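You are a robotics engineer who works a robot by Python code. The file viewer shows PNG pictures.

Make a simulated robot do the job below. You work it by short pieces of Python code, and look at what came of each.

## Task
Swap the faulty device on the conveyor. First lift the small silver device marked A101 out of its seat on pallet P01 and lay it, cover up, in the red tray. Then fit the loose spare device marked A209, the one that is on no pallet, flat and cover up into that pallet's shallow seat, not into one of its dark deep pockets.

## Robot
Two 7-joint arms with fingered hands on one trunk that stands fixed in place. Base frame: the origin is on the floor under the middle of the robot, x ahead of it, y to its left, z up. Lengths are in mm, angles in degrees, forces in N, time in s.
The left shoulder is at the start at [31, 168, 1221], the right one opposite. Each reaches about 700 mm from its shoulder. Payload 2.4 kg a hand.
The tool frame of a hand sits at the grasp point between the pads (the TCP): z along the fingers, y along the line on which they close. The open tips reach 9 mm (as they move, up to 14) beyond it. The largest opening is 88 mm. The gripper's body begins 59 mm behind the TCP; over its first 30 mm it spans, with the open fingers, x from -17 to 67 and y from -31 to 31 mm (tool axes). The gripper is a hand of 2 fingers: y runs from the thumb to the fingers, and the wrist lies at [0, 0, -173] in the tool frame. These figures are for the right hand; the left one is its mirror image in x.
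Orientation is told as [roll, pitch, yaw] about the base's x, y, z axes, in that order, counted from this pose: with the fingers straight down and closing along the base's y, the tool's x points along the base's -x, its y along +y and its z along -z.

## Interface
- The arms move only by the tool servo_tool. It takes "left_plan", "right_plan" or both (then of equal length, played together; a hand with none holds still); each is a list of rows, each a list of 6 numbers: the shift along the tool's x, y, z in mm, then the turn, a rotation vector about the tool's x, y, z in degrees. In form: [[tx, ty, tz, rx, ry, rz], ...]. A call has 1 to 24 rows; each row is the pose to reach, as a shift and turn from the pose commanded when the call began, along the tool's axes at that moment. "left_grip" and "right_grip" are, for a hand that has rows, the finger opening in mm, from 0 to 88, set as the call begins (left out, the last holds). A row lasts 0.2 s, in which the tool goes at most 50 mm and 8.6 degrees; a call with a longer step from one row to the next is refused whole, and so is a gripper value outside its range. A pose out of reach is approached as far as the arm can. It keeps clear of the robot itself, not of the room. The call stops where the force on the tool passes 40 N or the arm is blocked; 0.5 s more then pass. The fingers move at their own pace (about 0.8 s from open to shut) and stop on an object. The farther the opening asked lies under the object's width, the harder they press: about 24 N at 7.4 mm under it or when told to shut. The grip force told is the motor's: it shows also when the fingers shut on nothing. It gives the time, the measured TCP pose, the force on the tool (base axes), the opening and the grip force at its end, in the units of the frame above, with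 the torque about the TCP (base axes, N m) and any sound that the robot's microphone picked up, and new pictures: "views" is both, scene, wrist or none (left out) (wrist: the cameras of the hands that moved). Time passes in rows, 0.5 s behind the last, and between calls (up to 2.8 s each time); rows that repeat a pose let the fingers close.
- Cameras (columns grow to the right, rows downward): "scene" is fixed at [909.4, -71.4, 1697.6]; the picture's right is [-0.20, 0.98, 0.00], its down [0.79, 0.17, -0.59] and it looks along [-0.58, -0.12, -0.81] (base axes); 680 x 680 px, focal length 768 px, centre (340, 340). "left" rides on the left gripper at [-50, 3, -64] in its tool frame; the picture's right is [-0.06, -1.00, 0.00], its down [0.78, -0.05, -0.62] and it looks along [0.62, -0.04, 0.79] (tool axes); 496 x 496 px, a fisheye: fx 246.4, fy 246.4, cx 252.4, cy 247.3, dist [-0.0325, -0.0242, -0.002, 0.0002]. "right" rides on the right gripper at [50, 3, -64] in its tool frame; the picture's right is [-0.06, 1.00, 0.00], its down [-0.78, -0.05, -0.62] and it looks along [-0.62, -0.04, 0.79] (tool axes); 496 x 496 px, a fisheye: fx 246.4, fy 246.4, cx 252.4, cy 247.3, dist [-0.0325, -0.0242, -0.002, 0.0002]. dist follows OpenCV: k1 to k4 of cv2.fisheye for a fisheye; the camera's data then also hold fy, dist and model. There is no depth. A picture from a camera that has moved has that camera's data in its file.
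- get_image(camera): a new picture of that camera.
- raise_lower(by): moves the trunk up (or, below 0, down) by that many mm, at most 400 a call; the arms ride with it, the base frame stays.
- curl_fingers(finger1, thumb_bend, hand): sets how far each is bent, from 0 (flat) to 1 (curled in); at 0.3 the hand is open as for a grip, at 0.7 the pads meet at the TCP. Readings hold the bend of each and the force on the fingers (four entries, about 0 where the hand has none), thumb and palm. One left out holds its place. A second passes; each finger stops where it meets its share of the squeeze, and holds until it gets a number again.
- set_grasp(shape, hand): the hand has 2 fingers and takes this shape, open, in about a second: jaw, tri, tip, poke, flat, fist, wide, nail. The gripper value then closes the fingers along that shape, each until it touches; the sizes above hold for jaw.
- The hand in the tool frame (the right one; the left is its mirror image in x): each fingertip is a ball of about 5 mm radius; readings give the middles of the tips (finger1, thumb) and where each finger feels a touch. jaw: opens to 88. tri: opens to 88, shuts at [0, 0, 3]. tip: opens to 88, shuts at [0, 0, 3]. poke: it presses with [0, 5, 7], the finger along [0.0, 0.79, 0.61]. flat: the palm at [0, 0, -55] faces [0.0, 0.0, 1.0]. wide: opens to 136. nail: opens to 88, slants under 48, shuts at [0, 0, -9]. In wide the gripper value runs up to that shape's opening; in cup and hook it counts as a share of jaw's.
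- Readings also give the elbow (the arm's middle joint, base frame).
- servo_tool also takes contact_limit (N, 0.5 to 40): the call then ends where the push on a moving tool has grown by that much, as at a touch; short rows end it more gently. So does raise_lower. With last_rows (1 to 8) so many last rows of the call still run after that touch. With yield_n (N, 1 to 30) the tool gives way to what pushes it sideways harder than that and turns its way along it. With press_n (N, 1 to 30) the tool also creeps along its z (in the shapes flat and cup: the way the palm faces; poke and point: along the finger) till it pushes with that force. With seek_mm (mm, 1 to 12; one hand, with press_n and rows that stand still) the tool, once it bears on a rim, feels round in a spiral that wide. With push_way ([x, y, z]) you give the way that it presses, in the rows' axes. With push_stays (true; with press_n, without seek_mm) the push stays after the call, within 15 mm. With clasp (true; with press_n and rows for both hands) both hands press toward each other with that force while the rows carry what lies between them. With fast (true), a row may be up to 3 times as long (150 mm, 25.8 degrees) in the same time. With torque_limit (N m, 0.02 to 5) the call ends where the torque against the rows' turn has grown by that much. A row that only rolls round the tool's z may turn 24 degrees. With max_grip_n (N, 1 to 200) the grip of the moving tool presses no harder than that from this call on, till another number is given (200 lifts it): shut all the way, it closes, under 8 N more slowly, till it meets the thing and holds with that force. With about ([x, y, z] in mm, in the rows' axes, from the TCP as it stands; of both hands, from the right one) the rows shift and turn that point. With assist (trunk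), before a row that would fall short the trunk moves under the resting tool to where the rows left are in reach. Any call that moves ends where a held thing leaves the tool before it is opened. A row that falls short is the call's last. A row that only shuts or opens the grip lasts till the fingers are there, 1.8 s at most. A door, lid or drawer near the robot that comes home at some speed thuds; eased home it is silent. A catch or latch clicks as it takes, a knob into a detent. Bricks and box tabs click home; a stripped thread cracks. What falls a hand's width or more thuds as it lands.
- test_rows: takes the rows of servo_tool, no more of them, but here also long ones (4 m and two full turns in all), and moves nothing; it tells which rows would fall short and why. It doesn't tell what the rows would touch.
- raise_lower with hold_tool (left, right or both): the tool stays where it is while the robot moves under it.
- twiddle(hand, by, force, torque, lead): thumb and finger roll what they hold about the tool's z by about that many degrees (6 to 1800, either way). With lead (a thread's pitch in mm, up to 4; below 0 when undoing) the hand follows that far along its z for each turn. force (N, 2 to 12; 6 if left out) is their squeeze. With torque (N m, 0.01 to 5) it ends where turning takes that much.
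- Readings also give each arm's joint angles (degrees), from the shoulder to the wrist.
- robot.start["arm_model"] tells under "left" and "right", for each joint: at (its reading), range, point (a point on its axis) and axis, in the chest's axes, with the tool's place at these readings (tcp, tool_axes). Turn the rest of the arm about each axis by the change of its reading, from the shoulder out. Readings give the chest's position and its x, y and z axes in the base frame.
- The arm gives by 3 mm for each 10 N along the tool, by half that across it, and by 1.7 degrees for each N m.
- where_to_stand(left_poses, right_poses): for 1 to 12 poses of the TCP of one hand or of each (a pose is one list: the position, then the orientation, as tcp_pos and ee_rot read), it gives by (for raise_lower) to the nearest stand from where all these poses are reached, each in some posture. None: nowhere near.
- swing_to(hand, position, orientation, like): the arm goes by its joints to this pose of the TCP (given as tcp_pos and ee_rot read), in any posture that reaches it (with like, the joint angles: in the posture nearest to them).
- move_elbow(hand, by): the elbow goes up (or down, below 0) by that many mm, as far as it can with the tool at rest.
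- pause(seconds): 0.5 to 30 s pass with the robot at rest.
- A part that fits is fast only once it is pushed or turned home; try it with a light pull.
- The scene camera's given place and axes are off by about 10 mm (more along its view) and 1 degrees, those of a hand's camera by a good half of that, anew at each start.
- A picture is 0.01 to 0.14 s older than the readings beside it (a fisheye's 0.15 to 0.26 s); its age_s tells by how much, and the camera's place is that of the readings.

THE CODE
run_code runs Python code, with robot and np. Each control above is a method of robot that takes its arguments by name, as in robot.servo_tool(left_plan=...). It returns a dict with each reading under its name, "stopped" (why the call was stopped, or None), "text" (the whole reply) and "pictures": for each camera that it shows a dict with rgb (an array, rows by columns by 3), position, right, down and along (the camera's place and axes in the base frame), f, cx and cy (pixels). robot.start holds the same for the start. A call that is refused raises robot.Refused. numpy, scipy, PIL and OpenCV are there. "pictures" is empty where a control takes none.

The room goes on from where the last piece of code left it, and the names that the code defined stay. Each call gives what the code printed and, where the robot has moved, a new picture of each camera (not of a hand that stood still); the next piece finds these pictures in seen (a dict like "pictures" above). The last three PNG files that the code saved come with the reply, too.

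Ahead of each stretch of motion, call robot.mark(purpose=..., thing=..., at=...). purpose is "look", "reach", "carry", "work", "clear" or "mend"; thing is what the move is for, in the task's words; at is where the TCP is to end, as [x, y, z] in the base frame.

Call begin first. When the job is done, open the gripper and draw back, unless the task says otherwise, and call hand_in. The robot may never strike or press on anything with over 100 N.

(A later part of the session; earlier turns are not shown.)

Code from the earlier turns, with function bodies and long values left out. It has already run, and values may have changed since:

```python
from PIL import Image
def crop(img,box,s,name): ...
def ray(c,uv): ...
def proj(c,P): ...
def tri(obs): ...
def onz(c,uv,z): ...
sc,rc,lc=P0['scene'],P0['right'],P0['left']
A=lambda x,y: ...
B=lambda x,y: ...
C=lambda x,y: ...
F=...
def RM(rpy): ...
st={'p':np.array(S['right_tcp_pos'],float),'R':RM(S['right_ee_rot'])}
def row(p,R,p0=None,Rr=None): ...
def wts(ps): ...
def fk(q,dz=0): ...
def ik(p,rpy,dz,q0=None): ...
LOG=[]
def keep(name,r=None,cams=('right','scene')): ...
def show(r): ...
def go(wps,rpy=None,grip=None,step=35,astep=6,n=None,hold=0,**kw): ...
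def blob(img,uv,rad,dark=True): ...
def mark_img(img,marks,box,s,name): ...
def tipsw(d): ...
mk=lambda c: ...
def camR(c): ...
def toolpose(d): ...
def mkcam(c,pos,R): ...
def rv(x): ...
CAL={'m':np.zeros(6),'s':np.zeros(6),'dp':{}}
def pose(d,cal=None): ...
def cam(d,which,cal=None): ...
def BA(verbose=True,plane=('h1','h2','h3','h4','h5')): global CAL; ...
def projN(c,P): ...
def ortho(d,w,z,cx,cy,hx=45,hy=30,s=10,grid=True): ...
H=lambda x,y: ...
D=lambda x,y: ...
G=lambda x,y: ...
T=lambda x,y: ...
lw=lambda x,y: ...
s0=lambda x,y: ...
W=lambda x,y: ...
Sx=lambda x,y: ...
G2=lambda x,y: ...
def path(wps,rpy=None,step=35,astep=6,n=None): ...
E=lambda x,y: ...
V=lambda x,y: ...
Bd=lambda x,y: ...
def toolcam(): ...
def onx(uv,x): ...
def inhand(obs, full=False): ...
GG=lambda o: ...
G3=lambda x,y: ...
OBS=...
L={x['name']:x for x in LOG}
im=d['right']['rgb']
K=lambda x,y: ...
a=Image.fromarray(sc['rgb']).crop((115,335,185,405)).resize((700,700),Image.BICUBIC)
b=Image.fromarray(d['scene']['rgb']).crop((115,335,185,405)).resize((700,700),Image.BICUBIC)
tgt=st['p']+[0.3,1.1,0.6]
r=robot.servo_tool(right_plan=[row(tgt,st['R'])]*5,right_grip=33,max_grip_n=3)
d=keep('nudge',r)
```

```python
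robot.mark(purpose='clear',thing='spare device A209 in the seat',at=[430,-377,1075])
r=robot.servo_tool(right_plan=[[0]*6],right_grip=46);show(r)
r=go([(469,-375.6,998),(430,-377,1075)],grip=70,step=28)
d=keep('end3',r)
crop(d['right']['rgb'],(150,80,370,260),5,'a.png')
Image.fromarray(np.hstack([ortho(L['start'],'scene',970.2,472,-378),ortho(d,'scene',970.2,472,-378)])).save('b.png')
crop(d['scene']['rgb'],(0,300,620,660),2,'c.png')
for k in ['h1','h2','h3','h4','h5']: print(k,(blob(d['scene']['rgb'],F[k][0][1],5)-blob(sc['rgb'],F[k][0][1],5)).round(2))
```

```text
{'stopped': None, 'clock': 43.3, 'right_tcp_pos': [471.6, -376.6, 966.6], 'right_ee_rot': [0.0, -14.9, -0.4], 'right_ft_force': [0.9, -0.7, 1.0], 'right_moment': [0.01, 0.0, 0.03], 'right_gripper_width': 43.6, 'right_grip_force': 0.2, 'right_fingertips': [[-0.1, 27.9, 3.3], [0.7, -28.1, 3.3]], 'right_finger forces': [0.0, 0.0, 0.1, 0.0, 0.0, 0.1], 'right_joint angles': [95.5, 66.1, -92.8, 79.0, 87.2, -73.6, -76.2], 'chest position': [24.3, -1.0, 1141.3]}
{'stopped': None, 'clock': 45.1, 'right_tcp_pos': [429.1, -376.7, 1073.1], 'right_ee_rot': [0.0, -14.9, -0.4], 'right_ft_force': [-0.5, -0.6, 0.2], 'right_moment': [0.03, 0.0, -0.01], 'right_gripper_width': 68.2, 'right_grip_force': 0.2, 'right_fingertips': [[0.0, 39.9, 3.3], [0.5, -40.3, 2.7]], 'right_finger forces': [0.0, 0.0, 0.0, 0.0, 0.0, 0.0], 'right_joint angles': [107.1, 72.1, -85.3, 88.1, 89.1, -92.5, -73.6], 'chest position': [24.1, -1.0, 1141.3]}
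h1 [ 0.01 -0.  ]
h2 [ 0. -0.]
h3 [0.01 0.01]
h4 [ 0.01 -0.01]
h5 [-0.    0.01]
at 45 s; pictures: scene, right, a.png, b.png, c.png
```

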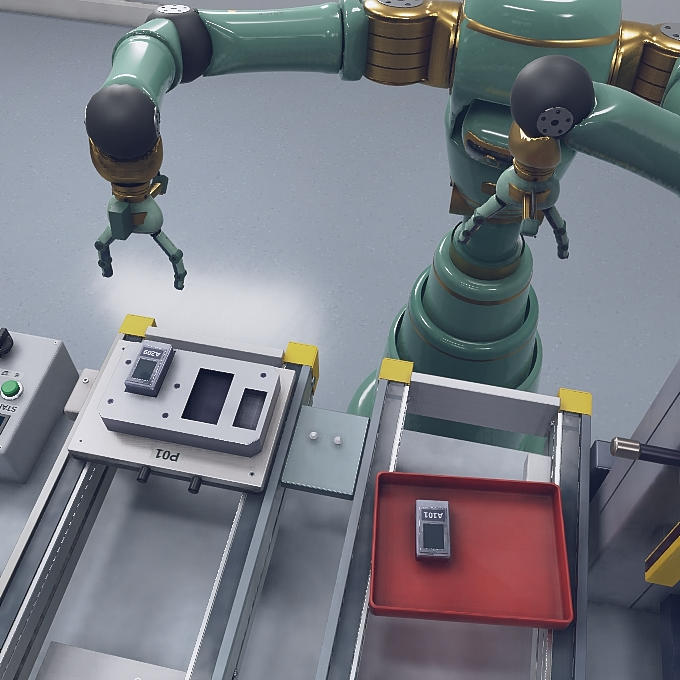

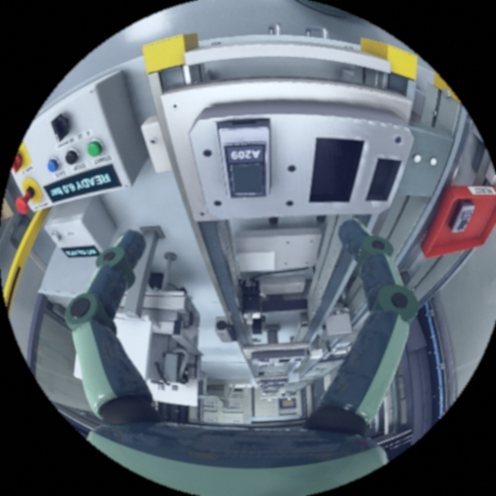

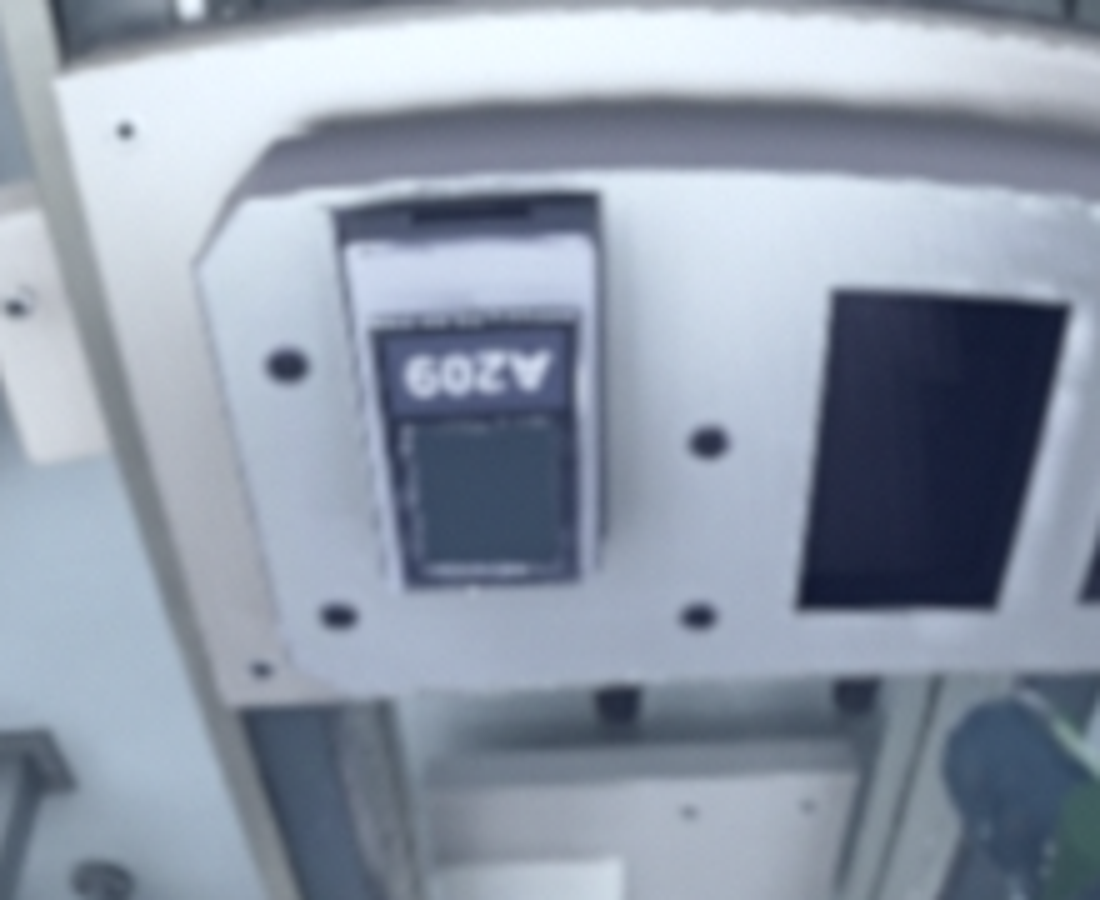

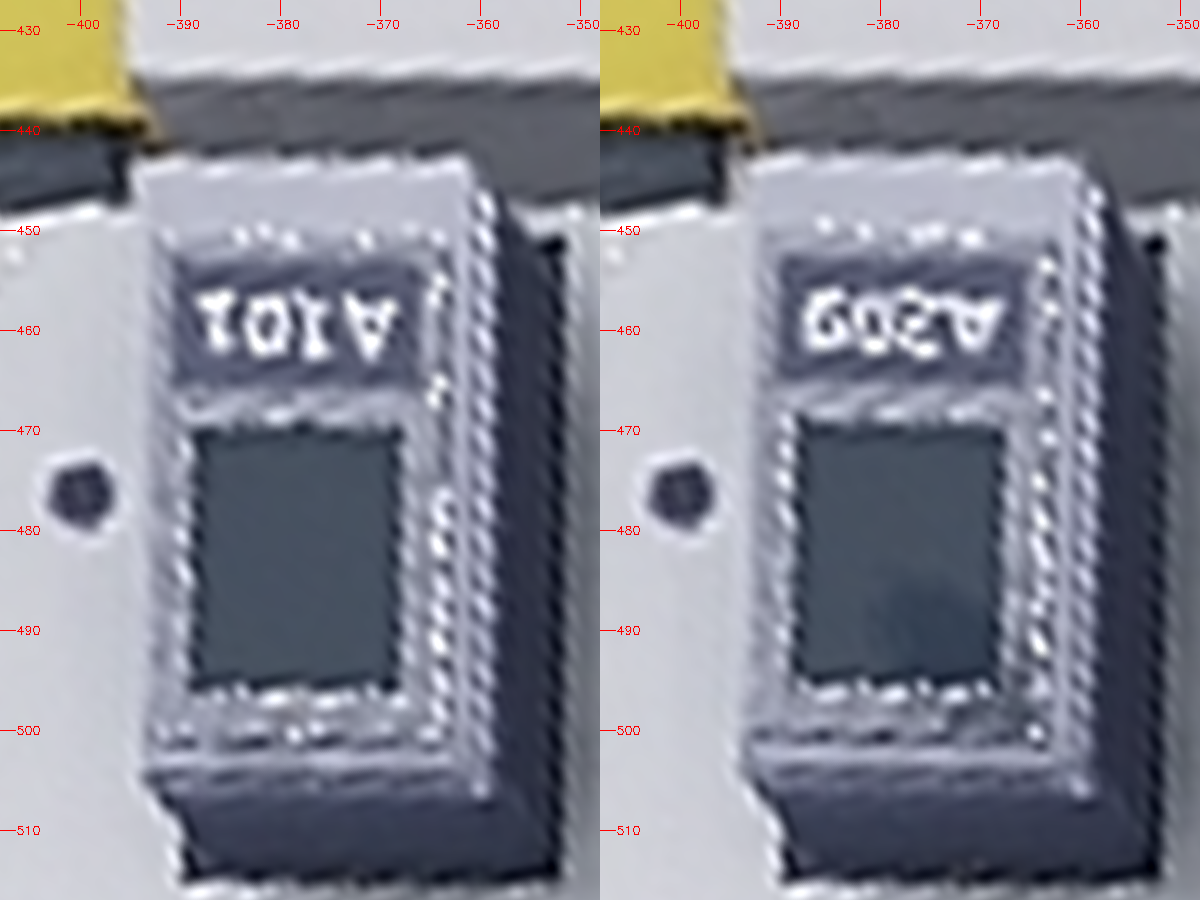

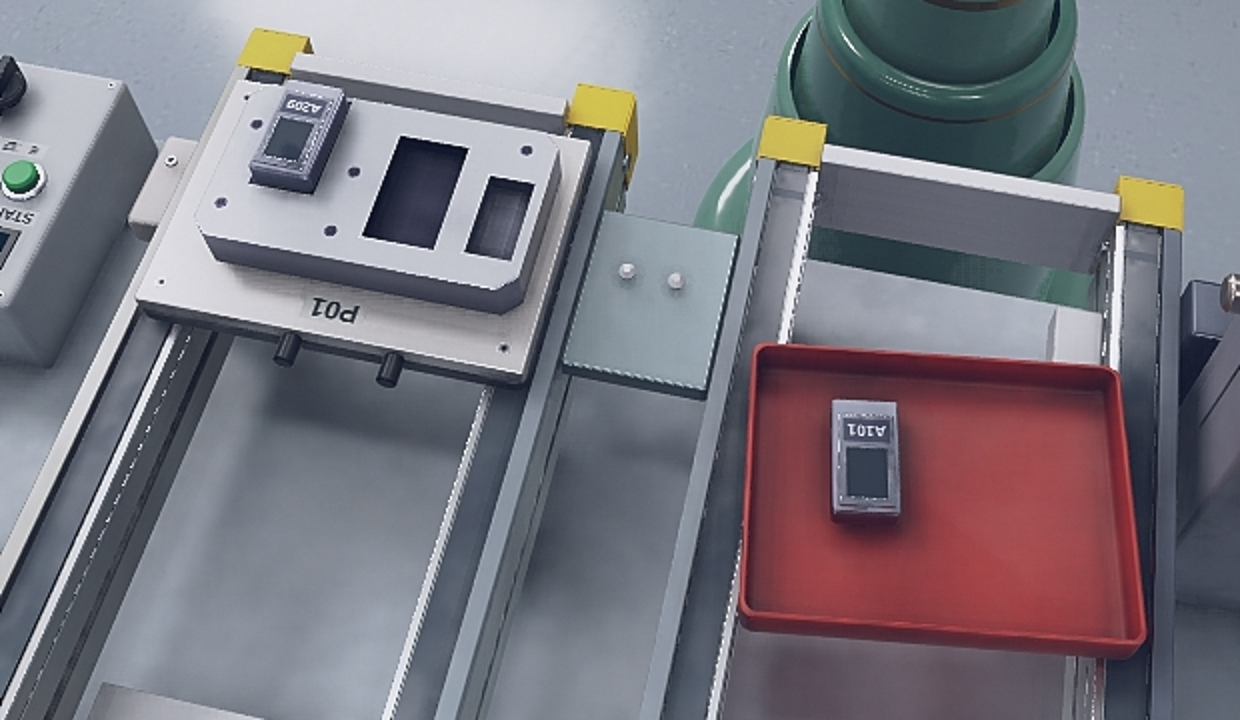

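Request:
hand_in()

```text
Handed in.
```

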